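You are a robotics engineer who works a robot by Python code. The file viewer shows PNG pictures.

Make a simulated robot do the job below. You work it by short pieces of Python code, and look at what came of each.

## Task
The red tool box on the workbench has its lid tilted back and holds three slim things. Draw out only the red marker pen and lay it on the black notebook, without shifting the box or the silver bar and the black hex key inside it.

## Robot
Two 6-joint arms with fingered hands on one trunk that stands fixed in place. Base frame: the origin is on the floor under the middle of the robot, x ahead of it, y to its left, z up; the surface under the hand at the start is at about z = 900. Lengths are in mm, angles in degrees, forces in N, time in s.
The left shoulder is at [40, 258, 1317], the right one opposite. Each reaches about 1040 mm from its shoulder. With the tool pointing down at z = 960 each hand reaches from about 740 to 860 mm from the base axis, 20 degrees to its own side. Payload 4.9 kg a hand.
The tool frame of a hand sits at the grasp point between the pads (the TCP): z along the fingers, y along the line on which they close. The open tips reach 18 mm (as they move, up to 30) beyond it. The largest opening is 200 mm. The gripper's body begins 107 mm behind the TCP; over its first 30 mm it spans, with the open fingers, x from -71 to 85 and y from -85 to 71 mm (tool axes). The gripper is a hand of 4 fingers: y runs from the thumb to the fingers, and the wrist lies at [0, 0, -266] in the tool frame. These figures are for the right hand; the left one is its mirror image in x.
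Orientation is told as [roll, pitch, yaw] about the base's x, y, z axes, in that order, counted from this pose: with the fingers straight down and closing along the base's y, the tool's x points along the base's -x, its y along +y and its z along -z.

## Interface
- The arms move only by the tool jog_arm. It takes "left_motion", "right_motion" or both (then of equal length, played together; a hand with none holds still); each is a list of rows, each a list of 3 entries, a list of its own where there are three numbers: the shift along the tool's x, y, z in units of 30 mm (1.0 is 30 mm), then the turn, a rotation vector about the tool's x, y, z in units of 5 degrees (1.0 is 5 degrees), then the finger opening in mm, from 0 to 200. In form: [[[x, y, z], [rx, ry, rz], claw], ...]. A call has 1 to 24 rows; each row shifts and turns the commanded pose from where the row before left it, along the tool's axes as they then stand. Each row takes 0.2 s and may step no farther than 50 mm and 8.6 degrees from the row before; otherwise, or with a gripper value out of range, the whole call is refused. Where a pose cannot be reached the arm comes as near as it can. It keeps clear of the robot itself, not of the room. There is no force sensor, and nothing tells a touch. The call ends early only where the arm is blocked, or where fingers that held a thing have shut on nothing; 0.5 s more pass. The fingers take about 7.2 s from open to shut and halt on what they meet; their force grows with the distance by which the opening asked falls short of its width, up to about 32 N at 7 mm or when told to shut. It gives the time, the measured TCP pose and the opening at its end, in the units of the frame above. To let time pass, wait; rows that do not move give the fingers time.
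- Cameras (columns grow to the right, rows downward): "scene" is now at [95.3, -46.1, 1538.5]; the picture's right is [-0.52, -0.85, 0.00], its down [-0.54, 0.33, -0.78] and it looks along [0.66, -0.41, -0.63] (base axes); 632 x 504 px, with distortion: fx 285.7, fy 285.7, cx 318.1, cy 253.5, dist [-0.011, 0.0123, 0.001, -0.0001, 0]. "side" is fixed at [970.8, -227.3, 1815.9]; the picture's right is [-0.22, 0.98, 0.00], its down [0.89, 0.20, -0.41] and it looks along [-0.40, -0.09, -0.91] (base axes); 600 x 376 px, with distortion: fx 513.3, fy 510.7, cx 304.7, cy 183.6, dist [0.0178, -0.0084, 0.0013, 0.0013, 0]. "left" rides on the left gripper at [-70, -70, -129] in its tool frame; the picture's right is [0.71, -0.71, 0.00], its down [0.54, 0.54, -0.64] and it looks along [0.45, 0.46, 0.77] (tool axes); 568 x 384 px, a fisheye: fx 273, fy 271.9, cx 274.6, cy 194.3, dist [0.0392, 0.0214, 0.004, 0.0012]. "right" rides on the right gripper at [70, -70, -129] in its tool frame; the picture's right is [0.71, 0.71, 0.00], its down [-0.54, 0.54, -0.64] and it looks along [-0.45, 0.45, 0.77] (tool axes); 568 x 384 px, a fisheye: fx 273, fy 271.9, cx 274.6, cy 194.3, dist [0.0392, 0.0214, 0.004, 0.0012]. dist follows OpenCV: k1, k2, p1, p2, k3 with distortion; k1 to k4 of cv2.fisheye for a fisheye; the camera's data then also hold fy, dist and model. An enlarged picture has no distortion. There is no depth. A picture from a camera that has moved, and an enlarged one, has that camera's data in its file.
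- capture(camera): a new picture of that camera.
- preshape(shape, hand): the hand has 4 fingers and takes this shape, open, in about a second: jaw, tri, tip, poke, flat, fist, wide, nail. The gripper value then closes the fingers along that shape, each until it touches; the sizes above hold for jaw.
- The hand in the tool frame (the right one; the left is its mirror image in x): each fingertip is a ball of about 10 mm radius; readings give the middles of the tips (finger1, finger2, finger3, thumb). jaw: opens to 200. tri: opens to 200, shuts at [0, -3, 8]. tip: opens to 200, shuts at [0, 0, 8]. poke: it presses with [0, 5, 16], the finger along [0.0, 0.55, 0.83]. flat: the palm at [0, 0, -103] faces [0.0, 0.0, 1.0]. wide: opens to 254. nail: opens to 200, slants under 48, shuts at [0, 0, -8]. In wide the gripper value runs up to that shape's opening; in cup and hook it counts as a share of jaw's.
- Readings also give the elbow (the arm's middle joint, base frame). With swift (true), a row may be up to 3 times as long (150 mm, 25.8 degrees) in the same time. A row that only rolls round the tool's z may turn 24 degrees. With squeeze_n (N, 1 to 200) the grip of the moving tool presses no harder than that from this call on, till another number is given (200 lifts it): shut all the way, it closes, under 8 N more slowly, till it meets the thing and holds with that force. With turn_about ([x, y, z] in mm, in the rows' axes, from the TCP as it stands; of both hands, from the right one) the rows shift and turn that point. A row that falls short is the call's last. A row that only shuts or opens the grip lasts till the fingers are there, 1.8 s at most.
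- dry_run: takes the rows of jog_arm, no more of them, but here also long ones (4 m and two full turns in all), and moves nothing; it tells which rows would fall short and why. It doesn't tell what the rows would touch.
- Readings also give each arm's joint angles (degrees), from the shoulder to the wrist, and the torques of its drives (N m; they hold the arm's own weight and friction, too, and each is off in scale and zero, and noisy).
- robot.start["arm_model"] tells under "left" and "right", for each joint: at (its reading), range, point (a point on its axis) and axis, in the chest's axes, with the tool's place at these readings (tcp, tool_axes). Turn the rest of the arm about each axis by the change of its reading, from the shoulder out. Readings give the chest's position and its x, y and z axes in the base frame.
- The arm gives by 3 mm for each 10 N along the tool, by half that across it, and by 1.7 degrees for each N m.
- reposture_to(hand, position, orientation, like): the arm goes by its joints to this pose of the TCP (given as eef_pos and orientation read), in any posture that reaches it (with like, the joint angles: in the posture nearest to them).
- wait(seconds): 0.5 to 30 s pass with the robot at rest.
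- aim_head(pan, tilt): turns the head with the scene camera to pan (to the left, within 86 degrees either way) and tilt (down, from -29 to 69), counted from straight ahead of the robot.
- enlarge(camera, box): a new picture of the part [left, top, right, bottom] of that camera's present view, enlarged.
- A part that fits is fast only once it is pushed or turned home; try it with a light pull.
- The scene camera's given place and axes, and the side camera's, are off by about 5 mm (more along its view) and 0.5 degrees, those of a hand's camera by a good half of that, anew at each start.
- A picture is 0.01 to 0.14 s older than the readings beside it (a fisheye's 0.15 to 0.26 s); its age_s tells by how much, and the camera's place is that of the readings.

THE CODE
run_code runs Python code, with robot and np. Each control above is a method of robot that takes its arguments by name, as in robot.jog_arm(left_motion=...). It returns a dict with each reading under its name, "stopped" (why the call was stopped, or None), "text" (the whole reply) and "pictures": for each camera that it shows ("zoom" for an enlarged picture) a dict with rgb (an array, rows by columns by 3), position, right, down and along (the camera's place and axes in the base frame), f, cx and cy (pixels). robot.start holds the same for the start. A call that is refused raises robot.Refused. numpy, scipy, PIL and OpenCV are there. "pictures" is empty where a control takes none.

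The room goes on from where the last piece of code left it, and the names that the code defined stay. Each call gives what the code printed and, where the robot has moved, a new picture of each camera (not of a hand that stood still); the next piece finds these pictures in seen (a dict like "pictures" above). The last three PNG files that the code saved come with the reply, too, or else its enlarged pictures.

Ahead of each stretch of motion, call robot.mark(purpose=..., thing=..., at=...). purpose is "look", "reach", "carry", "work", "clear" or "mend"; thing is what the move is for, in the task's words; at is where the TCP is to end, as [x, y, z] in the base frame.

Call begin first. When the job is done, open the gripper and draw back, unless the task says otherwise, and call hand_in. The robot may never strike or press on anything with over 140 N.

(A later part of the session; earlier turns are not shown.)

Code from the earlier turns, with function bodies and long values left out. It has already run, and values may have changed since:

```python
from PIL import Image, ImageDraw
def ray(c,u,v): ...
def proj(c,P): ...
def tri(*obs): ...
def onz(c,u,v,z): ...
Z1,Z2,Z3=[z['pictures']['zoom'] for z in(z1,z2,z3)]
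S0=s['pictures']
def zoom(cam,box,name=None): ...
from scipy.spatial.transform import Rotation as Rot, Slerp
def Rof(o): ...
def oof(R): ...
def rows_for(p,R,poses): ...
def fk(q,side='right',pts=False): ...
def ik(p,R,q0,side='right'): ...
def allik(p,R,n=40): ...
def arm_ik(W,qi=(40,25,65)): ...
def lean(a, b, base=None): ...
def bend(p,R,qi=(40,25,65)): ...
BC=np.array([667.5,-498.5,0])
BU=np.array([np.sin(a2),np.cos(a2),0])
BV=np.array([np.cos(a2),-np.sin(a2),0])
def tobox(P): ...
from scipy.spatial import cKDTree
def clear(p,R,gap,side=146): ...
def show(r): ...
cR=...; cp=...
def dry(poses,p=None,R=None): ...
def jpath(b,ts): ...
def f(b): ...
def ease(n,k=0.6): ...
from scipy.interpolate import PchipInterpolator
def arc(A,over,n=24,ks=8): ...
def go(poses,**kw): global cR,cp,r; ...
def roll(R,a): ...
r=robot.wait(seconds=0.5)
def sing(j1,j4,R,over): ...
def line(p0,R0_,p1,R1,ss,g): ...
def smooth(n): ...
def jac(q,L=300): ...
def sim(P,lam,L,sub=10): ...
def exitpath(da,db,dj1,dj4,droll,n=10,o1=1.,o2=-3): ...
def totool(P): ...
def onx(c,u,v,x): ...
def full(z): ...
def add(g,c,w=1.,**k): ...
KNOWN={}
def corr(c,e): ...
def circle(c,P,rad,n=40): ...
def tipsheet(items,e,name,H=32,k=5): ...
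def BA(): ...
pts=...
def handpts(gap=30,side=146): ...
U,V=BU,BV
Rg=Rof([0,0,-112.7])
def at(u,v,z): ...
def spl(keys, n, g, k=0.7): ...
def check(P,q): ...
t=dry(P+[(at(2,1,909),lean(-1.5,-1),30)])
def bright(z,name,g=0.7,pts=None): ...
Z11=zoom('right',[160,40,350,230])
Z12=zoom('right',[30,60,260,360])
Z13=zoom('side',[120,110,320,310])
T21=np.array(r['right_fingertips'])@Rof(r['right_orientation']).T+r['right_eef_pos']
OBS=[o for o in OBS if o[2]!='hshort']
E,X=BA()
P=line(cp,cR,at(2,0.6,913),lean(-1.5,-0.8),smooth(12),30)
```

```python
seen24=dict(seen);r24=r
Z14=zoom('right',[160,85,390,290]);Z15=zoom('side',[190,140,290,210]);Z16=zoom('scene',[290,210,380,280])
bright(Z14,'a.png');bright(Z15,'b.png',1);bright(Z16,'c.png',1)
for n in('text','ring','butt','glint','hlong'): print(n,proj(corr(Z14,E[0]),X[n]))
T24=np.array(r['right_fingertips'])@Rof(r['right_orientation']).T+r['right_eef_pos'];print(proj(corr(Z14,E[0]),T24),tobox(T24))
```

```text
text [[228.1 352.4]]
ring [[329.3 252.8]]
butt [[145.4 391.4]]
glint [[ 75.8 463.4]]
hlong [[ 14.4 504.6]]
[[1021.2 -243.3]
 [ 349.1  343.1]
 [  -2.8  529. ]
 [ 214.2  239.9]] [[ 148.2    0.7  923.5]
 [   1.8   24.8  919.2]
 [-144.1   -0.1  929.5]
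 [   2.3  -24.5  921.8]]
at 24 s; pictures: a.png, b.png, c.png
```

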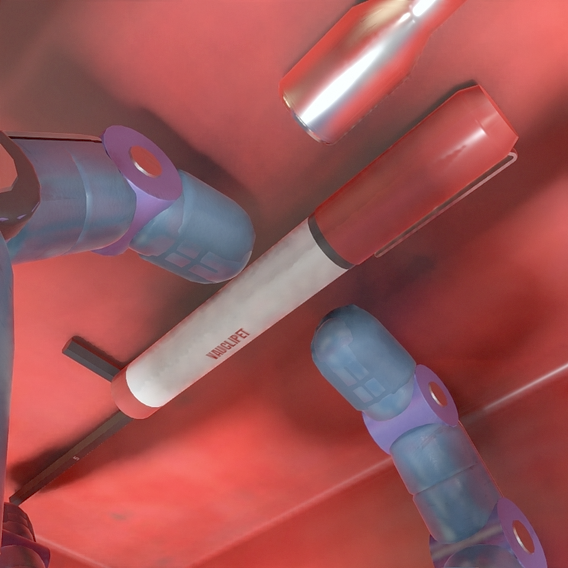

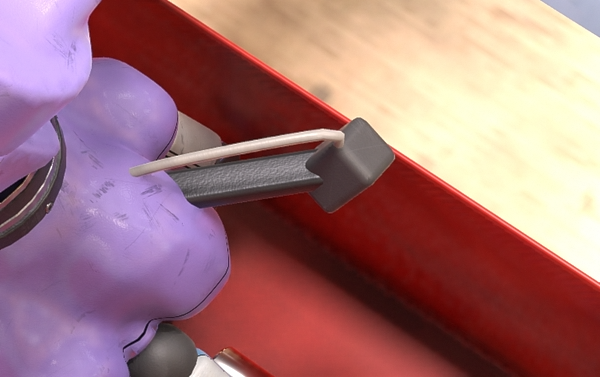

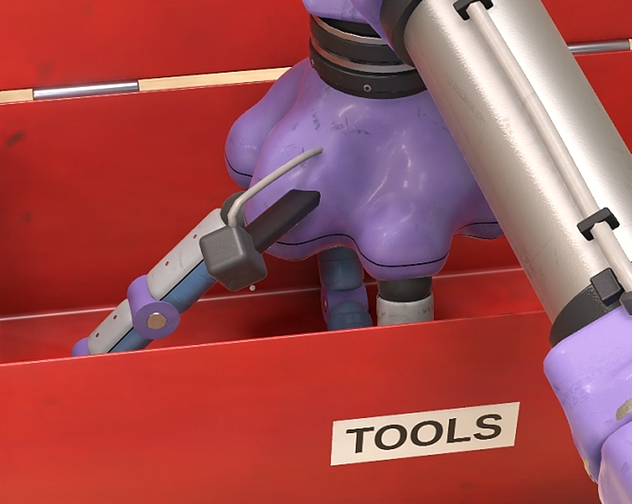

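```python
add('h',Z14,text=(228,344),ring=(328.5,243.5),butt=(143.5,386),glint=(76,458))
E,X=BA()
for n in('text','ring','butt','glint','hlong','FR','FL','BL','BR','fBL','notes','c1','c2','c3'): print(n,X[n],tobox(X[n])[0])
# marker relative to the hand from its known size in the close view
c=corr(Z14,E[0]);L=np.linalg.norm(X['ring']-X['butt']);print(L,Z14['f'])
for z in (910,912,914,916):
    a=onz(c,328.5,243.5,z+.5);b=onz(c,143.5,386,z-.5);print(z,np.linalg.norm(a-b),tobox([a,b]).ravel())
```

```text
rms 0.412409383228312
[[-0.65, 0.25, -0.82, 0.1, -0.25, -0.08], [-0.7, 0.69, 3.0, 0.18, -0.04, -0.01], [2.59, -2.81, 5.61, 0.37, 0.15, 0.07], [-0.35, 0.03, 0.31, 0.02, -0.1, 0.12], [-1.02, 0.31, -0.43, -0.09, -0.19, -0.06], [0.01, -0.29, -0.05, 0.05, 0.05, -0.1], [0.12, -0.23, -0.42, 0.06, -0.0, 0.06], [0.57, -0.45, -0.16, 0.08, 0.13, -0.09], [0.17, 0.82, 0.13, -0.08, 0.02, 0.04]]
[(5, 'BR', 1.7), (5, 'FR', 1.6), (4, 'BR', 1.5), (1, 'FR', 1.4), (7, 'FR', 1.2), (5, 'glint', 1.1)]
text [ 660.6 -519.4  921.8] [-21.9   1.7 921.8]
ring [ 674.  -482.1  915.1] [ 17.6  -0.4 915.1]
butt [ 643.7 -553.   915.3] [-59.5  -0.9 915.3]
glint [ 630.5 -607.9  909.9] [-115.2    8.   909.9]
hlong [ 612.2 -651.2  907.2] [-162.2    7.9  907.2]
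FR [ 513.  -636.5 1029.1] [-186.9  -89.3 1029.1]
FL [ 654.9 -291.4 1029.7] [ 186.2  -91.6 1029.7]
BL [ 826.7 -363.4 1030.1] [ 186.1   94.8 1030.1]
BR [ 681.9 -705.3 1030.5] [-185.2   93.1 1030.5]
fBL [ 826.4 -363.7  902.7] [185.7  94.6 902.7]
notes [ 842.3 -140.6  912.4] [397.6  23.2 912.4]
c1 [ 711.  -249.   909.8] [247.  -56.2 909.8]
c2 [796.1 -58.3 914.1] [455.7 -51.2 914.1]
c3 [ 846.4 -307.6  912.5] [245.2  91.3 912.5]
77.08258316455593 607.7
910 80.9436671665259 [ 16.4   0.8 910.5 -64.6   0.9 909.5]
912 79.73422687383729 [ 17.2  -0.2 912.5 -62.5  -0.1 911.5]
914 78.52479023565874 [ 18.1  -1.2 914.5 -60.4  -1.1 913.5]
916 77.31535742349162 [ 19.   -2.3 916.5 -58.3  -2.1 915.5]
at 24 s; pictures: none, as the robot has not moved
```

```python
pg=at(2,-0.2,907.5);Rgr=lean(-1,-0.8)
go(line(cp,cR,pg,Rgr,[.55,.9,1],30)+[(pg,Rgr,0)],squeeze_n=6)
Z17=zoom('right',[160,85,390,290]);bright(Z17,'a.png')
```

```text
stopped None
time_s 26.3
right_eef_pos [668.4, -496.3, 909.4]
right_orientation [-1.0, -0.5, -112.7]
right_finger_gap 12.5
right_shape nail
right_fingertips [[133.9, -0.1, -2.7], [0.1, 16.5, -7.6], [-130.4, -0.2, -0.4], [0.0, -16.4, -7.6]]
right_joint angles [42.5, 24.1, 0.0, 62.9, 71.0, -138.6, 64.3]
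right_joint torques [18.63, 3.37, 0.34, 7.74, -0.51, -0.13, -0.03]
cmd [ 668.1 -496.6  907.5] [  -1.    -0.8 -112.7]
["right joints allow a turn about the tool's z of: [100.0, -230.0]"]
at 26 s; pictures: scene, right, side, a.png
```

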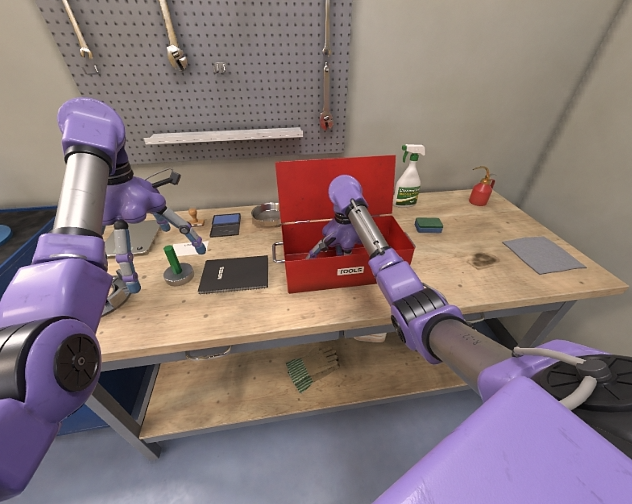

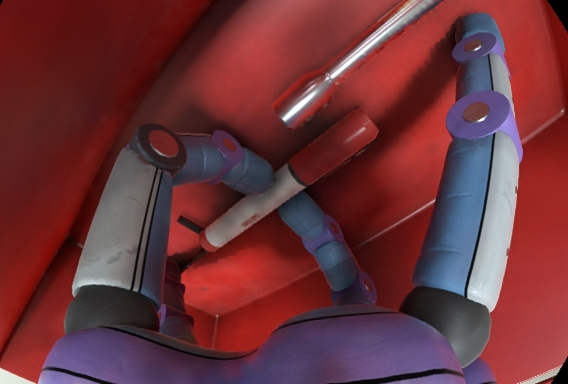

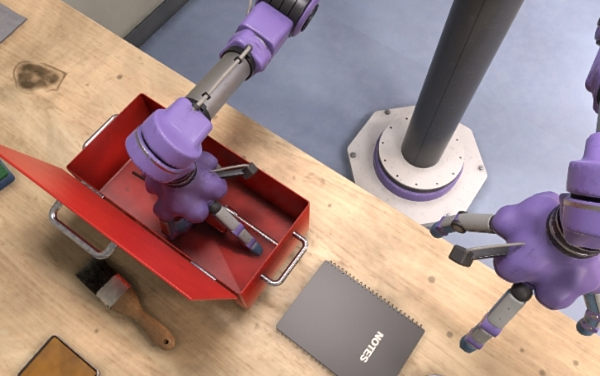

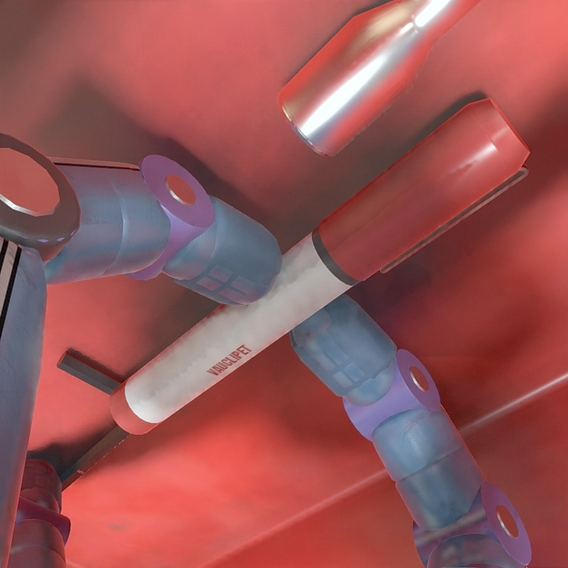

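```python
seen26=dict(seen);r26=r
zz=robot.enlarge(camera='right',box=[140,200,250,310]);Z18=zz['pictures']['zoom'];print(zz['text']);print({k:v for k,v in zz.items() if k not in('pictures','text')})
Z19=zoom('side',[115,145,215,245]);Z20=zoom('right',[225,140,335,250])
bright(Z18,'a.png',.55);bright(Z19,'b.png',.8,pts=None);bright(Z20,'c.png',.55)
c=corr(Z17,E[0])
for z in (908,910,912,914,916):
    a=onz(c,332.5,259,z+.3);b=onz(c,142.5,401,z-.3);print(z,np.linalg.norm(a-b),tobox([a,b]).ravel())
print('pred glint,hlong',proj(corr(Z18,E[0]),[X['glint'],X['hlong']]),proj(corr(Z19,E[1]),[X['glint'],X['hlong']]))
print(Z17['position'],Z14['position'],seen['right']['position'],Z18['position'])
```

```text
4.41 times; it has an f, cx and cy of its own
{'stopped': None, '4.41 times; it has an f, cx and cy of its own': ''}
908 83.80193522552516 [ 12.4   6.3 908.3 -71.4   5.5 907.7]
910 82.54774299764122 [ 13.2   5.1 910.3 -69.3   4.4 909.7]
912 81.29355209315567 [ 14.1   4.  912.3 -67.1   3.3 911.7]
914 80.03936257428033 [ 15.    2.9 914.3 -65.    2.2 913.7]
916 78.78517450718829 [ 15.9   1.8 916.3 -62.8   1.1 915.7]
pred glint,hlong [[264.9 301.5]
 [141.5 385.5]] [[249.4 137.4]
 [184.1  92.3]]
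[ 633.9 -406.3 1040.1] [ 634.9 -404.5 1041.8] [ 633.9 -406.3 1040.1] [ 633.9 -406.3 1040.1]
at 26 s; pictures: a.png, b.png, c.png
```

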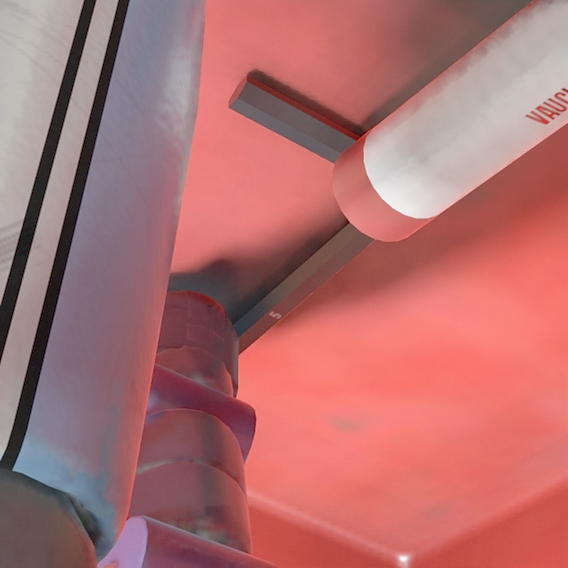

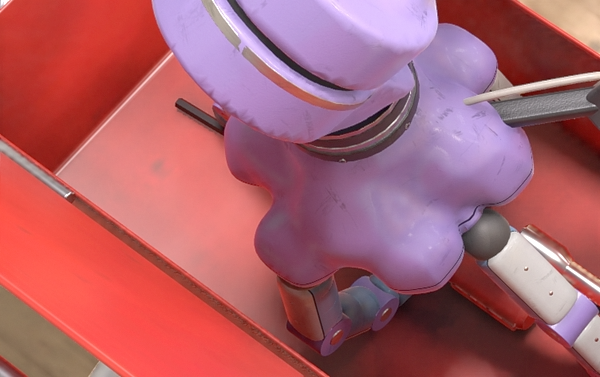

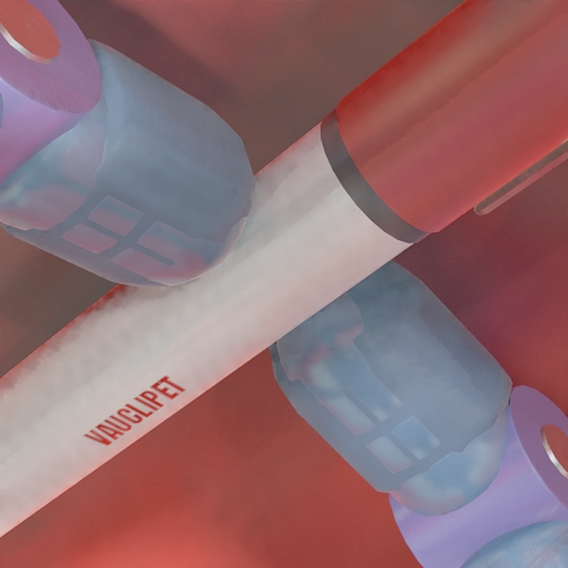

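```python
robot.mark(purpose='carry',thing='red marker pen',at=[812,-184,915])
P=line(cp,cR,at(2,1.2,950),lean(0,-0.5),np.array([8,17,26,35,42.5])/42.5,0)
go(P,squeeze_n=6)
Z21=zoom('right',[160,85,390,290]);bright(Z21,'a.png');Z22=zoom('side',[110,140,310,270]);bright(Z22,'b.png',1)
```

```text
stopped None
time_s 27.8
right_eef_pos [669.5, -497.3, 948.8]
right_orientation [-0.1, -0.5, -112.8]
right_finger_gap 12.6
right_shape nail
right_fingertips [[114.9, -0.4, 5.7], [0.1, 16.5, -7.6], [-116.8, -0.9, 6.2], [0.0, -16.4, -7.6]]
right_joint angles [43.9, 25.0, 0.0, 66.3, 77.9, -146.7, 71.2]
right_joint torques [21.31, 2.82, 0.42, 8.63, -0.42, -0.04, -0.08]
cmd [ 669.4 -497.1  950. ] [   0.    -0.5 -112.7]
["right joints allow a turn about the tool's z of: [100.0, -240.0]"]
at 28 s; pictures: scene, right, side, a.png, b.png
```

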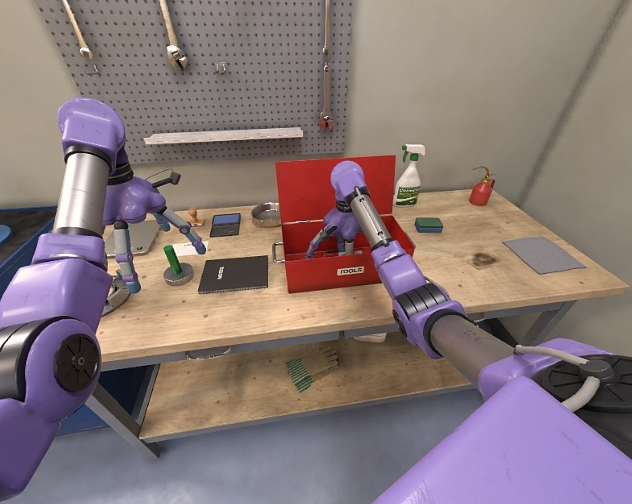

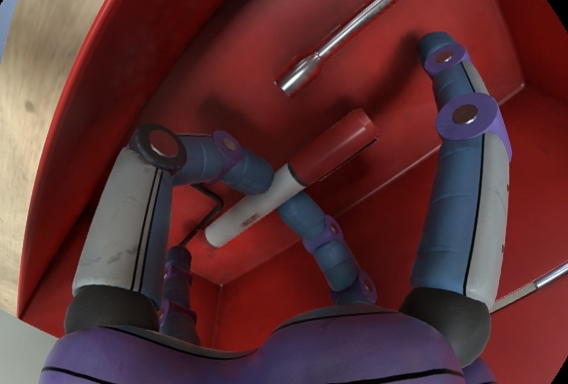

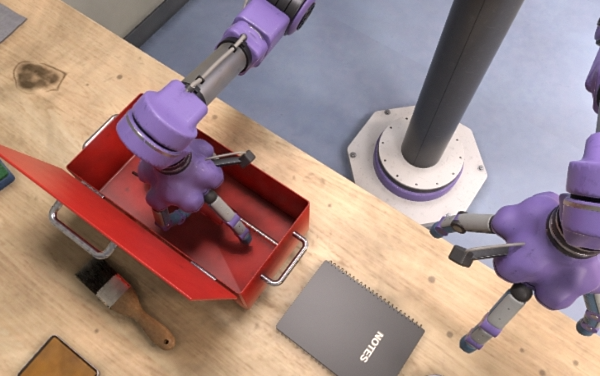

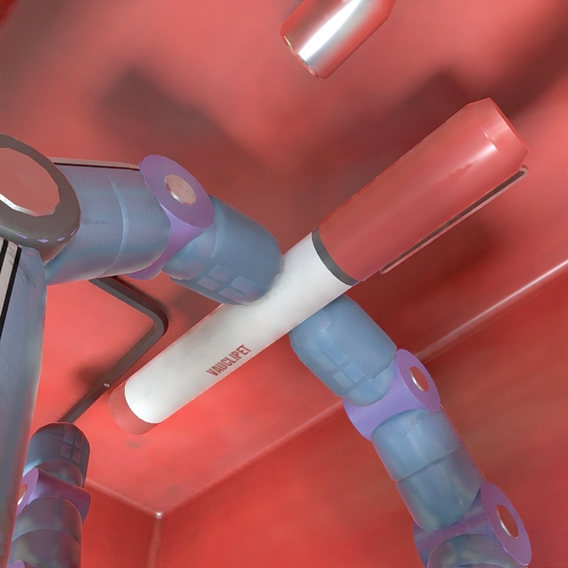

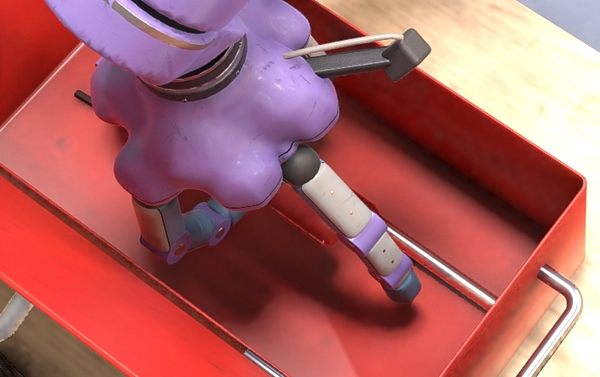

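```python
seen28=dict(seen);r28=r
c=robot.capture(camera='right');print(c['text']);c=c['pictures']['right']
T=np.array(r['right_fingertips'])@Rof(r['right_orientation']).T+r['right_eef_pos']
tipsheet([(seen28['right'],p) for p in T]+[(c,p) for p in T],E[0],'tips.png')
print('glint now',tobox(onz(corr(Z21,E[0]),106,385,909.5)),'hlong',tobox(onz(corr(Z22,E[1]),77,94,907)),'was',tobox([X['glint'],X['hlong']]))
print('left tips',tobox(np.array(r['left_fingertips'])@Rof(r['left_orientation']).T+r['left_eef_pos']),'left cam',tobox(S0['left']['position']),'left tcp',tobox(np.array(r['left_eef_pos'])))
print('green thing',tobox(onz(corr(S0['scene'],E[2]),179,274,912)))
Z23=zoom('side',[240,150,600,376]);Z24=zoom('scene',[90,160,300,320])
```

```text
taken
glint now [[-114.3   12.1  909.5]] hlong [[-160.1   14.2  907. ]] was [[-115.2    8.   909.9]
 [-162.2    7.9  907.2]]
left tips [[ 491.3  -16.3 1121.8]
 [ 605.6 -123.  1122. ]
 [ 497.9 -236.3 1121.7]
 [ 384.7 -129.1 1122.4]] left cam [[ 422.9  -59.6 1257.6]] left tcp [[ 494.9 -126.3 1130.1]]
green thing [[529.4  39.2 912. ]]
at 28 s; pictures: tips.png
```

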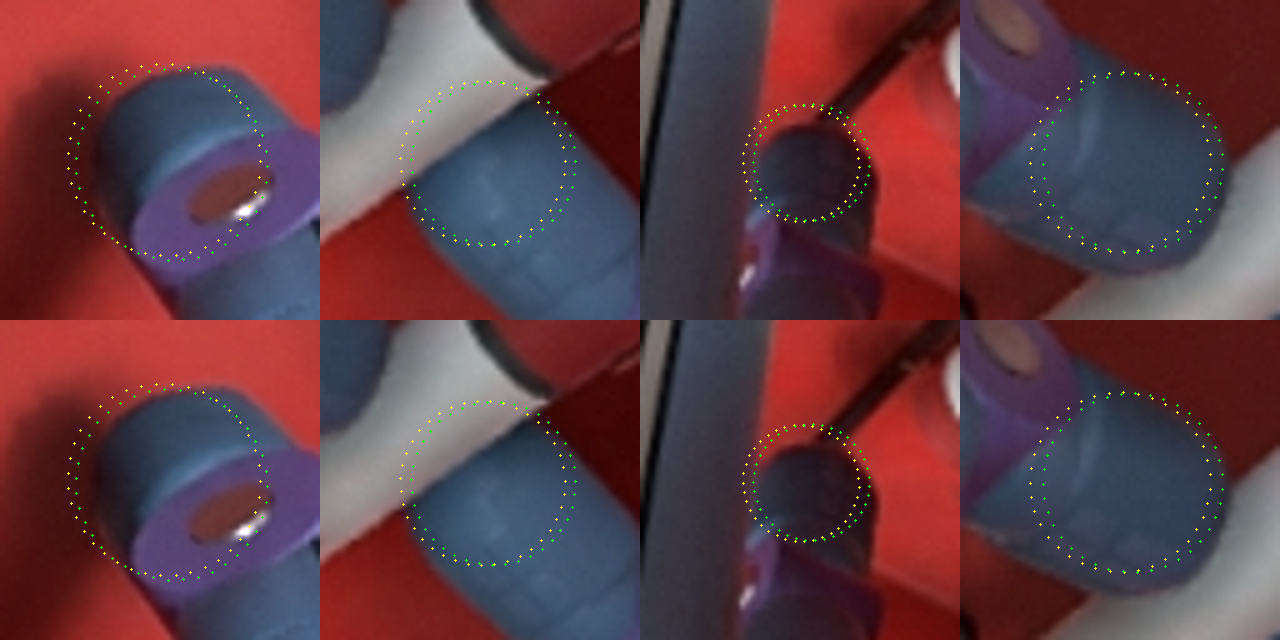

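```python
P=line(cp,cR,at(2,1.8,968),lean(0.8,-0.3),[.3,.7,1],12)
go(P,squeeze_n=200)
Z25=zoom('right',[160,85,390,290]);bright(Z25,'a.png');bright(Z23,'b.png',1);bright(Z24,'c.png',1)
```

```text
stopped None
time_s 28.7
right_eef_pos [670.4, -498.5, 967.3]
right_orientation [1.0, -0.2, -112.8]
right_finger_gap 12.5
right_shape nail
right_fingertips [[115.9, -0.5, 6.0], [-0.1, 16.8, -6.8], [-116.8, -0.4, 5.8], [-0.1, -16.8, -6.1]]
right_joint angles [44.2, 25.5, 0.0, 68.3, 80.7, -149.4, 73.9]
right_joint torques [20.73, 3.23, 0.5, 8.75, -0.35, -0.03, 0.01]
cmd [ 669.9 -497.3  968. ] [   0.8   -0.3 -112.7]
["right joints allow a turn about the tool's z of: [90.0, -240.0]"]
at 29 s; pictures: scene, right, side, a.png, b.png, c.png
```

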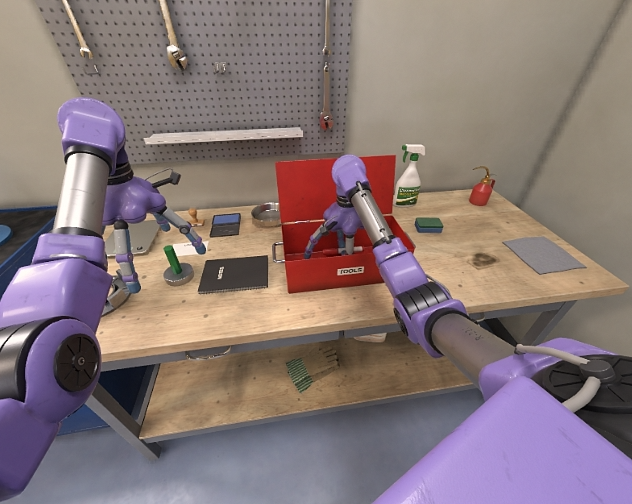

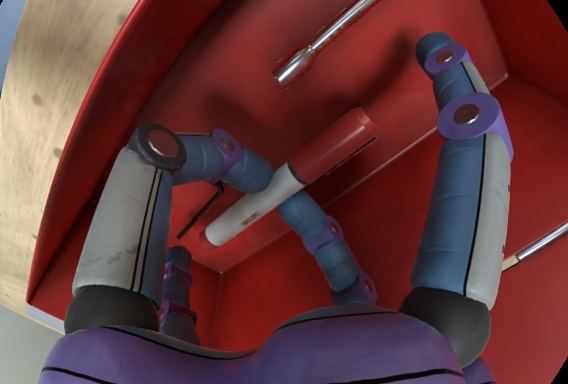

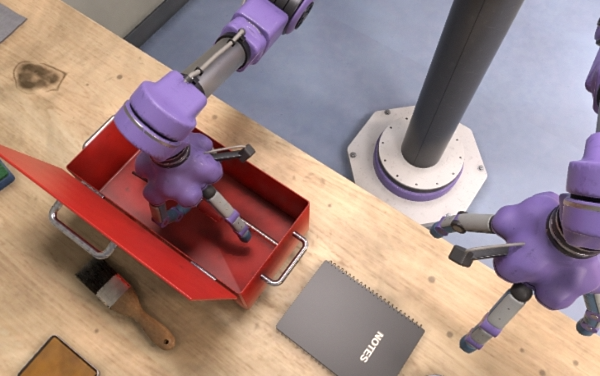

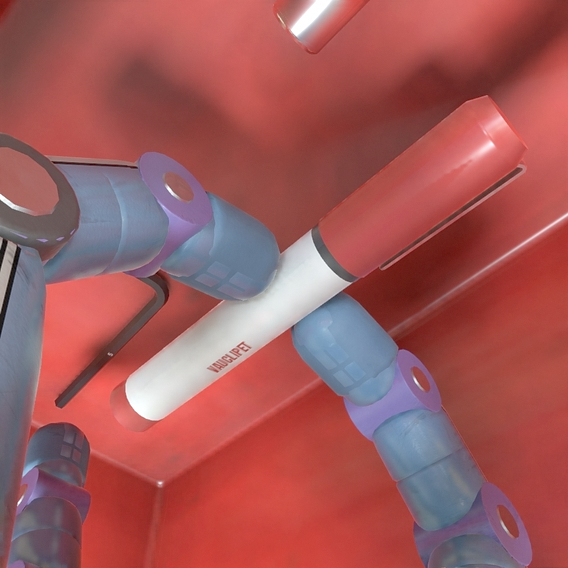

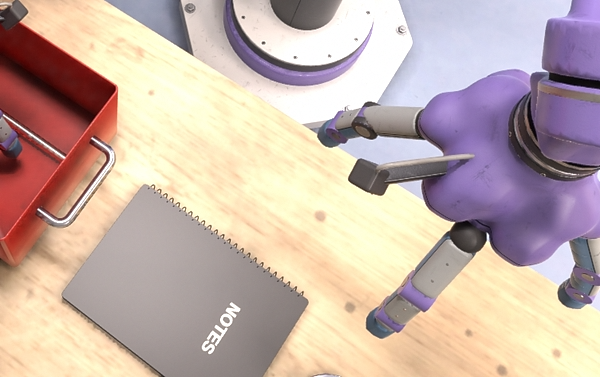

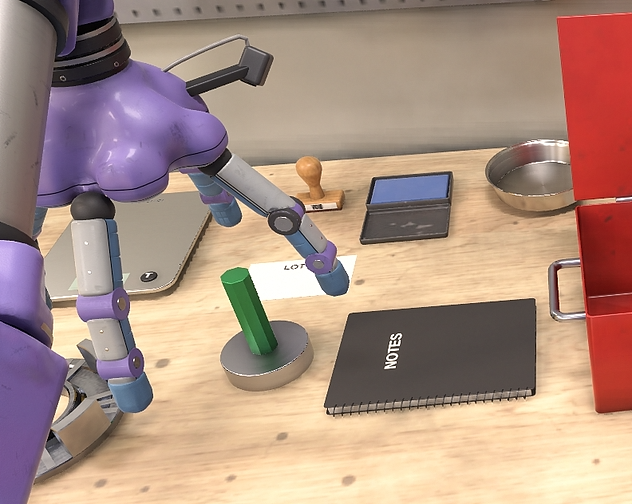

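```python
cs=lambda z:corr(z,E[1]);cc=lambda z:corr(z,E[2]);ch=lambda z:corr(z,E[0])
h1=tobox(tri((cs(Z13),459,247),(cc(Z3),227,336))[0])[0];h2=tobox(tri((cs(Z13),406,326),(cc(Z3),225,295))[0])[0];print('handle',h1,h2)
gb=tobox([onz(cc(Z24),u,v,918) for u,v in[(220,355),(312,345),(270,320),(262,376)]]);print('green base',gb)
print('nb',tobox([onz(cc(Z24),u,v,912) for u,v in[(349,313),(535,298),(536,388),(324,408)]]))
NBc=tobox((X['c2']+X['c3'])/2)[0];print('centre',NBc)
ex=[h1+(h2-h1)*t for t in np.linspace(0,1,30)]+[np.array([u,h[1],h[2]]) for h in(h1,h2) for u in np.arange(187,h[0],3)]
g0=gb.mean(0);ex+=[(g0[0]+47*np.cos(a),g0[1]+47*np.sin(a),z) for a in np.linspace(0,6.3,60) for z in(905,920)]+[(g0[0]+14*np.cos(a),g0[1]+14*np.sin(a),z) for a in np.linspace(0,6.3,12) for z in range(920,1030,5)]
BT=cKDTree(np.vstack([pts,ex]))
def handpts(gap=30,side=146):
    H=[]
    for sg in (1,-1):
        for ch_ in ([(146*sg,0,-14) if side==146 else (116*sg,0,6),(55*sg,0,-115)],[(0,(gap/2+10)*sg,-8),(0,(gap/2+35)*sg,-15),(0,(gap/3+62)*sg,-50),(0,55*sg,-115)]):
            for a,b in zip(ch_,ch_[1:]):
                for t in np.linspace(0,1,8): H.append((*(np.array(a)*(1-t)+np.array(b)*t),11.5))
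        H+=[(0,50*sg,-130,22),(50*sg,0,-130,22)]
    H+=[(77,-77,-139,17),(0,0,-150,55),(0,0,-266,65)]
    return np.array(H)
LH=[(*(np.array(a)*(1-t)+np.array(b)*t),12) for a,b in[((110,0,8),(55,0,-115)),((-110,0,8),(-55,0,-115)),((0,110,8),(0,55,-115)),((0,-110,8),(0,-55,-115))] for t in np.linspace(0,1,10)]+[(-77,-77,-139,18),(0,0,-140,70),(0,0,-266,65)]
LH=np.array(LH);LW=LH[:,:3]@Rof(r['left_orientation']).T+r['left_eef_pos']
def lclear(p,R,q,side):
    H=handpts(14,side);W=H[:,:3]@R.T+p;A=fk(q,pts=True)[2]
    W=np.vstack([W,[A[3]+(A[5]-A[3])*t for t in np.linspace(0,1,15)]]);rad=np.r_[H[:,3],[50]*15]
    return round(float((np.linalg.norm(W[:,None]-LW[None],axis=2)-rad[:,None]-LH[None,:,3]).min()))
def check(P,q,side=116):
    for p,R,g in P:
        q,e=ik(p,R,q);print(tobox(p)[0],oof(R),q,round(e,1),clear(p,R,max(g,13),side),lclear(p,R,q,side))
def Ry(yaw,a): return Rof([a,0,-112.7+yaw])
qq=[63,-7,0,31,30,-110,10]
for a in (2,3,4,5,6,7):
    print(a,ik(at(NBc[0]-5,NBc[1],914),Ry(55,a),qq))
keys=[(0,cp,cR),(.14,at(2,3.5,1010),Ry(0,4)),(.27,at(14,4,1064),Ry(0,13)),(.42,at(95,5,1080),Ry(3,15)),(.58,at(210,6,1078),Ry(15,12)),(.76,at(305,12,1050),Ry(38,8)),(1,at(NBc[0]-5,NBc[1],965),Ry(55,6))]
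P=spl(keys,24,12,k=.5);check(P,np.array(r['right_joint angles']));print(dry(P))
```

```text
handle [216.  -41.8 995.7] [217.3  41.9 992.9]
green base [[576.   39.4 918. ]
 [482.7  40.7 918. ]
 [536.2  90.9 918. ]
 [524.9  -0.7 918. ]]
nb [[453.9  97.4 912. ]
 [245.4  92.1 912. ]
 [247.3 -55.7 912. ]
 [456.8 -51.2 912. ]]
centre [350.4  20.1 913.3]
2 (array([ 74.7,  -4.8,   0. ,   9.7,  29.6, -97.9,   2.2]), np.float64(9.297302747952724))
3 (array([ 74.7,  -4.6,   0. ,   9.7,  29.8, -97.2,   1.7]), np.float64(6.272704072270083))
4 (array([ 74.7,  -4.5,   0. ,   9.7,  30. , -96.5,   1.2]), np.float64(3.259647079823511))
5 (array([ 74.6,  -4.3,   0. ,   9.7,  30.2, -95.8,   0.6]), np.float64(0.25870831500226515))
6 (array([  68.8,   -4.2,    0. ,   20.8,   32.9, -101.7,    3. ]), np.float64(9.649806480771508e-13))
7 (array([  66.2,   -4.1,    0. ,   25.7,   34.1, -103.6,    3.8]), np.float64(5.188899078258472e-13))
[  1.8   1.9 973.3] [   0.9   -0.3 -112.7] [  44.6   25.5    0.    68.5   81.8 -150.9   75. ] 0.0 (12.3, 57) 281
[  1.7   2.2 979.4] [   1.2   -0.3 -112.7] [  44.7   25.7    0.    69.1   82.9 -152.    76.1] 0.0 (12.3, 57) 281
[  1.7   2.4 986.7] [   1.8   -0.2 -112.7] [  44.9   25.9    0.    70.    84.  -153.1   77.3] 0.0 (12.6, 57) 281
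[  1.7   2.8 995.8] [   2.6   -0.1 -112.7] [  44.9   26.2    0.    71.3   85.4 -154.3   78.6] 0.0 (15.1, 57) 281
[   1.9    3.4 1007. ] [   3.7   -0.  -112.7] [  45.    26.6    0.    72.8   86.8 -155.6   80.1] 0.0 (20.7, 56) 281
[   2.9    3.8 1022.8] [   5.7    0.  -112.7] [  44.8   27.     0.    75.5   88.3 -156.7   81.9] 0.0 (28.5, 55) 281
[   6.6    3.9 1044.6] [   9.6   -0.  -112.7] [  43.9   27.6    0.    80.3   88.4 -156.6   83.1] 0.0 (39.5, 53) 278
[  13.1    4.  1062.9] [  12.8   -0.  -112.7] [  43.5   27.6    0.    83.9   87.7 -156.2   83.8] 0.0 (49.8, 52) 273
[  31.     4.3 1071.8] [  14.     0.1 -112.3] [  44.3   25.5    0.    84.8   86.7 -157.3   84.9] 0.0 (41.0, 0) 255
[  66.7    4.7 1078.3] [  14.8    0.1 -111. ] [  45.9   20.8    0.    84.7   83.5 -158.8   85.1] 0.0 (31.3, 0) 223
[ 106.5    5.1 1080. ] [  14.9   -0.1 -109. ] [  47.7   15.6    0.    83.1   78.3 -158.5   83.1] 0.0 (46.3, 0) 189
[ 152.6    5.2 1079.5] [  13.9   -0.1 -105. ] [  50.2   10.2    0.    79.4   73.1 -157.2   78.6] 0.0 (52.1, 42) 152
[ 198.6    5.7 1078.4] [ 12.4  -0.  -99.4] [  53.3    5.6    0.    74.1   67.9 -154.2   71.9] 0.0 (42.0, 42) 116
[ 236.9    7.1 1075. ] [ 11.   -0.  -92.8] [  56.2    2.3    0.    68.3   62.9 -149.9   63.3] 0.0 (44.9, 34) 91
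[ 271.7    9.  1066.2] [  9.5  -0.  -84.5] [  59.2   -0.3    0.    61.4   58.  -144.3   52.3] 0.0 (22.5, 34) 73
[ 297.2   11.  1055.2] [  8.4  -0.  -77.3] [  61.7   -1.9    0.    54.9   53.9 -138.9   42.3] 0.0 (15.0, 34) 64
[ 311.5   13.  1044.2] [  7.7  -0.  -72.4] [  63.3   -2.7    0.    50.1   50.9 -134.6   35.1] 0.0 (27.9, 34) 55
[ 322.3   14.9 1032. ] [  7.2   0.  -68.6] [  64.6   -3.3    0.    45.8   48.2 -130.4   29. ] 0.0 (43.2, 34) 44
[ 330.7   16.4 1019.2] [  6.8   0.  -65.4] [  65.7   -3.7    0.    41.9   45.7 -126.5   23.8] 0.0 (56.6, 34) 36
[ 336.7   17.6 1006.9] [  6.5   0.1 -63. ] [  66.6   -4.     0.    38.4   43.6 -122.9   19.4] 0.0 (66.9, 34) 31
[340.8  18.5 995.3] [  6.3   0.1 -61.1] [  67.3   -4.2    0.    35.4   41.9 -119.8   15.9] 0.0 (69.3, 57) 28
[343.4  19.2 984.7] [  6.1   0.1 -59.7] [  67.7   -4.3    0.    32.9   40.4 -117.1   13. ] 0.0 (65.7, 57) 28
[344.9  19.7 974.7] [  6.1   0.  -58.6] [  68.1   -4.3    0.    30.9   39.2 -114.7   10.7] 0.0 (62.8, 57) 30
[345.4  20.1 965. ] [  6.    0.  -57.7] [  68.2   -4.3    0.    29.2   38.1 -112.6    8.6] 0.0 (60.5, 57) 33
every row is in reach
at 29 s; pictures: scene, side
```

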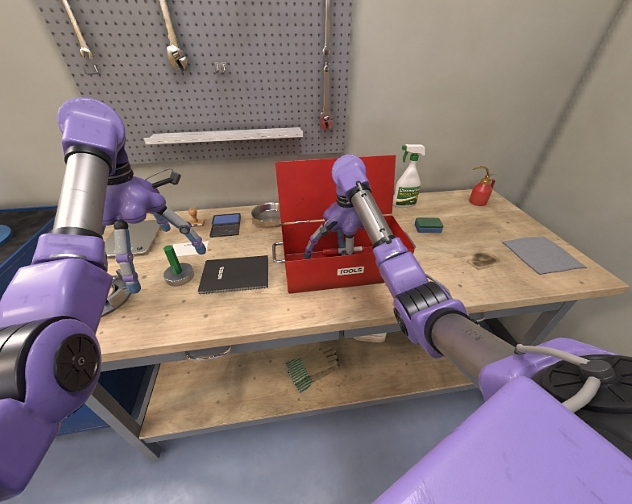

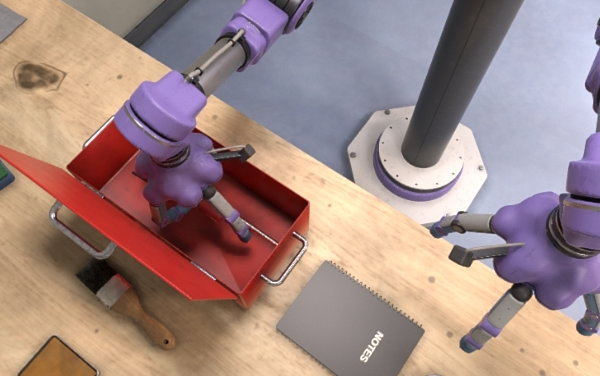

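```python
keys=[(0,cp,cR),(.13,at(2,3.5,1010),Ry(0,4)),(.26,at(10,4,1068),Ry(0,13.5)),(.41,at(90,4,1087),Ry(2,15.5)),(.58,at(210,4,1086),Ry(10,13.5)),(.75,at(305,9,1066),Ry(31,9.5)),(1,at(335,NBc[1],955),Ry(55,6))]
P=spl(keys,24,12,k=.5);check(P,np.array(r['right_joint angles']));t=dry(P);print(t)
check([(at(335,NBc[1],914),Ry(55,6),40)],qq,146);print(dry(P[1:]+[(at(335,NBc[1],910),Ry(55,6),12)]))
robot.mark(purpose='carry',thing='red marker pen',at=at(335,NBc[1],915).tolist())
if 'every' in t and min(clear(p,R,13,116) for p,R,g in P[7:])[0]>30:
    go(P)
    Z26=zoom('right',[100,0,440,320]);Z27=zoom('side',[240,210,480,376]);Z28=zoom('scene',[170,215,300,320])
```

```text
[  1.8   2.  973.7] [   0.9   -0.3 -112.7] [  44.6   25.6    0.    68.6   81.9 -150.9   75.1] 0.0 (12.4, 57) 281
[  1.7   2.3 980.4] [   1.3   -0.2 -112.7] [  44.8   25.7    0.    69.2   83.  -152.1   76.2] 0.0 (12.4, 57) 281
[  1.7   2.6 988.4] [   1.9   -0.2 -112.7] [  44.9   26.     0.    70.2   84.2 -153.3   77.5] 0.0 (12.9, 57) 281
[  1.8   3.  998.3] [   2.8   -0.1 -112.7] [  44.9   26.3    0.    71.6   85.7 -154.5   78.9] 0.0 (16.2, 57) 281
[   2.     3.5 1010.6] [   4.1    0.  -112.7] [  45.    26.7    0.    73.3   87.3 -156.    80.6] 0.0 (22.5, 56) 281
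[   3.     3.9 1028.8] [   6.7    0.  -112.7] [  44.5   27.3    0.    76.8   88.6 -156.9   82.3] 0.0 (31.5, 54) 281
[   5.8    3.9 1051.8] [  10.8   -0.  -112.7] [  43.6   28.     0.    81.7   88.6 -156.4   83.3] 0.0 (43.5, 53) 279
[  10.6    4.  1068.9] [  13.6    0.  -112.7] [  43.4   28.1    0.    84.8   88.2 -156.2   84. ] 0.0 (53.8, 51) 274
[  31.1    4.1 1078.8] [  14.7    0.1 -112.3] [  44.5   25.6    0.    85.6   87.4 -158.2   85.7] 0.0 (46.0, 0) 254
[  68.5    4.  1085.8] [  15.4    0.1 -111.4] [  46.3   20.5    0.    85.3   84.4 -160.4   87. ] 0.0 (38.6, 0) 220
[ 107.9    3.9 1087. ] [  15.4   -0.1 -110. ] [  48.    15.2    0.    83.7   79.3 -160.4   85.7] 0.0 (52.7, 0) 187
[ 153.4    3.6 1086.7] [  14.8   -0.1 -107.5] [  50.2    9.8    0.    80.5   73.1 -158.6   82.2] 0.0 (57.3, 42) 151
[ 198.5    3.8 1086.2] [  13.8   -0.  -103.9] [  52.9    5.     0.    76.1   66.9 -155.1   76.8] 0.0 (49.5, 42) 119
[ 238.6    4.7 1084. ] [ 12.6  -0.  -98.6] [  55.6    1.5    0.    70.7   61.5 -150.7   69.4] 0.0 (60.4, 34) 94
[ 276.3    6.1 1077.4] [ 11.1  -0.  -90.7] [  58.6   -1.3    0.    64.    57.  -145.4   59.3] 0.0 (32.9, 34) 72
[ 301.3    8.2 1068.6] [  9.8   0.  -83.4] [  61.2   -2.7    0.    57.7   53.8 -140.5   49.7] 0.0 (24.7, 34) 61
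[ 311.9   11.1 1058.1] [  8.9  -0.  -77.9] [  62.6   -3.1    0.    53.4   51.7 -136.8   42.2] 0.0 (27.6, 34) 57
[ 319.7   13.8 1043.8] [  8.2   0.  -73.3] [  63.7   -3.3    0.    49.3   49.4 -132.8   35.2] 0.0 (34.8, 34) 48
[ 325.5   16.  1027.8] [  7.6   0.  -69.4] [  64.4   -3.5    0.    45.5   47.1 -128.9   29. ] 0.0 (45.2, 34) 41
[ 329.6   17.7 1011.6] [  7.1   0.1 -66.2] [  64.9   -3.6    0.    42.1   45.  -125.2   23.6] 0.0 (54.4, 34) 37
[332.2  18.8 996.2] [  6.8   0.1 -63.5] [  65.3   -3.6    0.    39.2   43.2 -121.8   19. ] 0.0 (61.8, 34) 36
[333.9  19.5 981.8] [  6.5   0.1 -61.3] [  65.6   -3.6    0.    36.5   41.6 -118.8   15. ] 0.0 (56.6, 57) 37
[334.7  19.9 968.2] [  6.2   0.  -59.4] [  65.8   -3.6    0.    34.2   40.1 -116.1   11.6] 0.0 (51.7, 57) 40
[335.   20.1 955. ] [  6.    0.  -57.7] [  66.    -3.6    0.    32.    38.8 -113.5    8.4] 0.0 (49.0, 57) 45
every row is in reach
[335.   20.1 914. ] [  6.    0.  -57.7] [  65.8   -3.5    0.    26.4   34.7 -105.4    4.1] 0.0 (47.2, 61) 66
every row is in reach
at 29 s; pictures: scene, side
```

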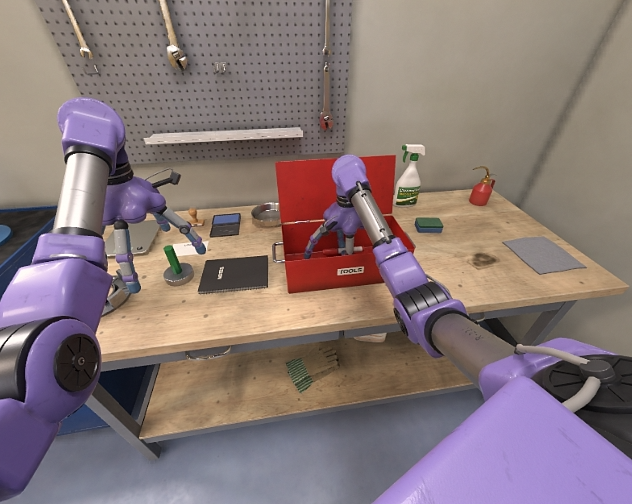

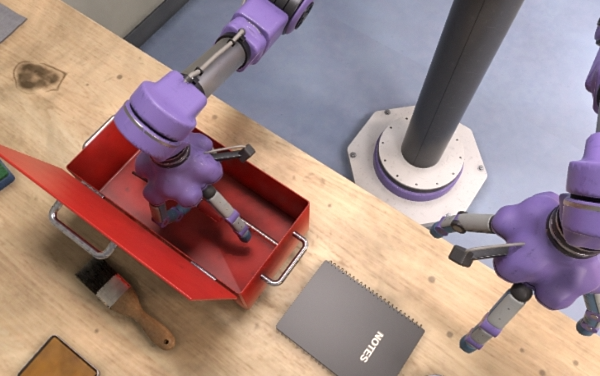

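```python
keys=[(0,cp,cR),(.13,at(2,3.5,1010),Ry(0,4)),(.26,at(10,4,1068),Ry(0,13.5)),(.41,at(90,4,1087),Ry(1,16)),(.58,at(210,3,1086),Ry(6,14)),(.75,at(310,5,1070),Ry(21,10)),(1,at(335,NBc[1],955),Ry(55,6))]
P=spl(keys,24,12,k=.5);check(P[8:],np.array(r['right_joint angles']));t=dry(P);print(t)
if 'every' in t and min(clear(p,R,13,116) for p,R,g in P[7:])[0]>30:
    go(P)
    Z26=zoom('right',[100,0,440,320]);Z27=zoom('side',[240,210,480,376]);Z28=zoom('scene',[170,215,300,320])
```

```text
[  31.1    4.2 1078.8] [  14.9    0.  -112.5] [  44.3   25.6    0.    85.8   86.9 -157.8   85.6] 0.0 (45.9, 0) 254
[  68.5    4.1 1085.8] [  15.8    0.  -112. ] [  46.    20.4    0.    85.8   83.4 -159.7   86.9] 0.0 (38.6, 0) 221
[ 107.9    3.9 1087. ] [  15.9   -0.  -111.3] [  47.7   15.1    0.    84.2   78.1 -159.7   86.2] 0.0 (52.7, 0) 189
[ 153.     3.3 1086.7] [  15.3   -0.  -109.8] [  49.9    9.5    0.    81.1   71.8 -158.2   83.8] 0.0 (57.0, 42) 151
[ 198.2    3.  1086.2] [  14.3   -0.  -107.5] [  52.5    4.5    0.    76.7   65.3 -155.    79.9] 0.0 (49.5, 42) 114
[ 240.     2.8 1084.4] [  13.1   -0.  -104.1] [  55.2    0.6    0.    71.5   59.5 -150.9   74.7] 0.0 (65.3, 34) 82
[ 280.6    2.4 1079.2] [ 11.6  -0.  -98.9] [  58.2   -2.6    0.    65.    54.6 -145.8   67.6] 0.0 (35.0, 34) 53
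[ 306.6    4.  1072.1] [ 10.3   0.  -93.2] [  60.7   -4.1    0.    59.1   51.5 -141.3   60.1] 0.0 (26.8, 34) 38
[ 315.8    7.8 1062.8] [  9.3  -0.  -87.8] [  62.2   -4.2    0.    54.8   50.  -137.7   52.8] 0.0 (25.9, 34) 37
[ 322.3   11.4 1048.6] [  8.5  -0.  -82.5] [  63.2   -4.2    0.    50.8   48.2 -133.8   45.2] 0.0 (28.1, 34) 36
[ 327.1   14.3 1032.1] [  7.9  -0.  -77.4] [  63.9   -4.1    0.    47.1   46.3 -129.8   37.7] 0.0 (36.4, 34) 35
[ 330.4   16.5 1015.1] [  7.3  -0.  -72.7] [  64.4   -4.     0.    43.7   44.5 -126.    30.7] 0.0 (45.5, 34) 32
[332.6  18.1 998.7] [  6.9  -0.  -68.5] [  64.8   -3.9    0.    40.5   42.8 -122.5   24.4] 0.0 (53.2, 35) 32
[334.   19.1 983.4] [  6.5   0.  -64.7] [  65.2   -3.8    0.    37.6   41.4 -119.4   18.7] 0.0 (59.4, 36) 35
[334.7  19.7 969. ] [  6.3   0.  -61.1] [  65.6   -3.7    0.    34.8   40.1 -116.4   13.5] 0.0 (53.2, 57) 39
[335.   20.1 955. ] [  6.    0.  -57.7] [  66.    -3.6    0.    32.    38.8 -113.5    8.4] 0.0 (49.0, 57) 45
every row is in reach
at 29 s; pictures: scene, side
```

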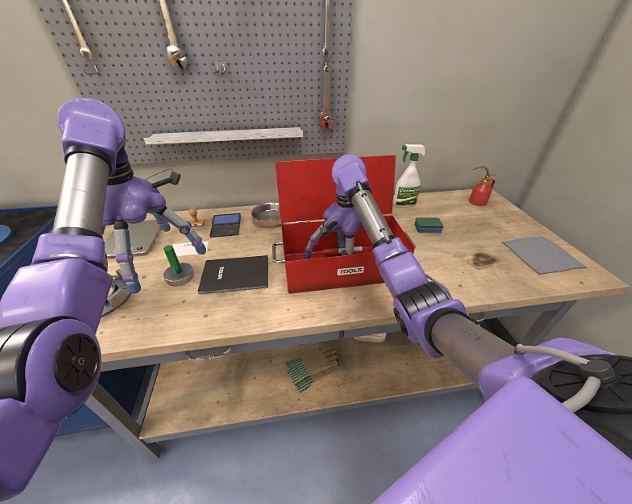

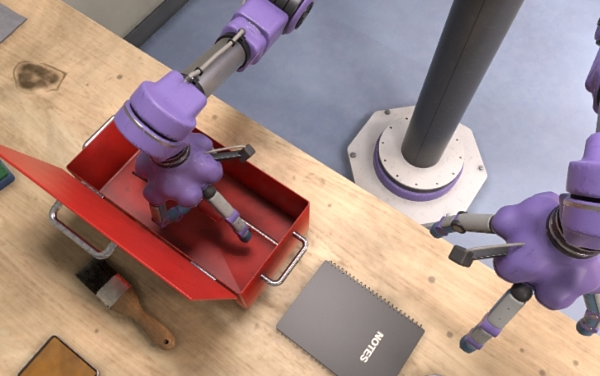

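```python
keys=[(0,cp,cR),(.13,at(2,3.5,1010),Ry(0,4)),(.26,at(10,4,1068),Ry(0,13.5)),(.41,at(90,4,1087),Ry(2,16)),(.58,at(210,4,1089),Ry(10,14)),(.75,at(311,9,1078),Ry(31,9.5)),(1,at(335,NBc[1],958),Ry(55,6))]
P=spl(keys,24,12,k=.5);check(P[8:],np.array(r['right_joint angles']));t=dry(P);print(t)
if 'every' in t and min(clear(p,R,13,116) for p,R,g in P[7:])[0]>30:
    go(P)
    Z26=zoom('right',[100,0,440,320]);Z27=zoom('side',[240,210,480,376]);Z28=zoom('scene',[170,215,300,320])
```

```text
[  31.1    4.1 1078.5] [  14.9    0.1 -112.3] [  44.3   25.6    0.    85.9   86.9 -157.6   85.3] 0.0 (45.8, 0) 254
[  68.5    4.  1085.3] [  15.8    0.1 -111.4] [  45.9   20.6    0.    85.8   83.4 -159.3   86.1] 0.0 (38.2, 0) 221
[ 107.9    3.9 1087.6] [  15.9   -0.1 -110. ] [  47.7   15.3    0.    84.3   78.5 -159.6   85. ] 0.0 (53.1, 0) 187
[ 152.9    3.6 1088.5] [  15.3   -0.1 -107.5] [  50.1    9.8    0.    81.1   72.8 -158.2   81.9] 0.0 (59.0, 42) 151
[ 198.2    3.8 1089. ] [  14.3   -0.  -103.9] [  52.8    5.     0.    76.7   66.8 -155.1   76.8] 0.0 (52.0, 44) 118
[ 240.3    4.7 1088.1] [ 13.   -0.  -98.6] [  55.8    1.2    0.    71.    61.4 -150.9   69.6] 0.0 (61.7, 34) 92
[ 281.3    5.9 1084.6] [ 11.3  -0.  -90.8] [  59.4   -1.7    0.    63.6   57.  -145.8   59.9] 0.0 (38.5, 34) 70
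[ 307.6    8.2 1079.5] [  9.8   0.  -83.4] [  62.6   -3.2    0.    56.7   54.  -141.2   50.6] 0.0 (34.5, 34) 59
[ 316.7   11.2 1071.8] [  8.9  -0.  -77.9] [  64.3   -3.5    0.    52.3   52.4 -138.    43.4] 0.0 (33.9, 34) 57
[ 323.    14.  1057.8] [  8.1   0.  -73.3] [  65.2   -3.6    0.    48.5   50.2 -134.2   36.4] 0.0 (39.0, 34) 50
[ 327.6   16.2 1040.6] [  7.5   0.1 -69.4] [  65.7   -3.6    0.    45.    48.  -130.3   30.1] 0.0 (47.3, 34) 42
[ 330.8   17.8 1022.5] [  7.    0.1 -66.2] [  65.9   -3.7    0.    41.9   45.8 -126.5   24.5] 0.0 (55.7, 34) 37
[ 332.9   18.9 1005. ] [  6.7   0.1 -63.5] [  66.    -3.7    0.    39.1   43.9 -123.    19.7] 0.0 (62.4, 34) 35
[334.1  19.6 988.6] [  6.4   0.1 -61.3] [  66.1   -3.7    0.    36.7   42.1 -119.8   15.6] 0.0 (60.1, 57) 36
[334.8  19.9 973.1] [  6.2   0.1 -59.4] [  66.1   -3.7    0.    34.4   40.6 -116.9   12. ] 0.0 (53.2, 57) 39
[335.   20.1 958. ] [  6.    0.  -57.7] [  66.1   -3.6    0.    32.3   39.1 -114.     8.7] 0.0 (49.2, 57) 44
every row is in reach
stopped None
time_s 34.1
right_eef_pos [816.2, -196.7, 957.3]
right_orientation [6.2, 0.2, -57.6]
right_finger_gap 12.3
right_shape nail
right_fingertips [[117.1, 0.2, 4.1], [-0.3, 16.1, -7.4], [-117.3, -0.2, 4.9], [-0.1, -16.3, -8.1]]
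right_joint angles [66.4, -3.6, 0.0, 31.7, 39.1, -113.6, 8.5]
right_joint torques [25.95, -4.73, 0.37, 9.95, -0.24, 0.06, 0.06]
cmd [ 815.3 -197.2  958. ] [  6.    0.  -57.7]
["right joints allow a turn about the tool's z of: [160.0, -180.0]"]
at 34 s; pictures: scene, right, side, 194_zoom.png, 195_zoom.png, 196_zoom.png
```

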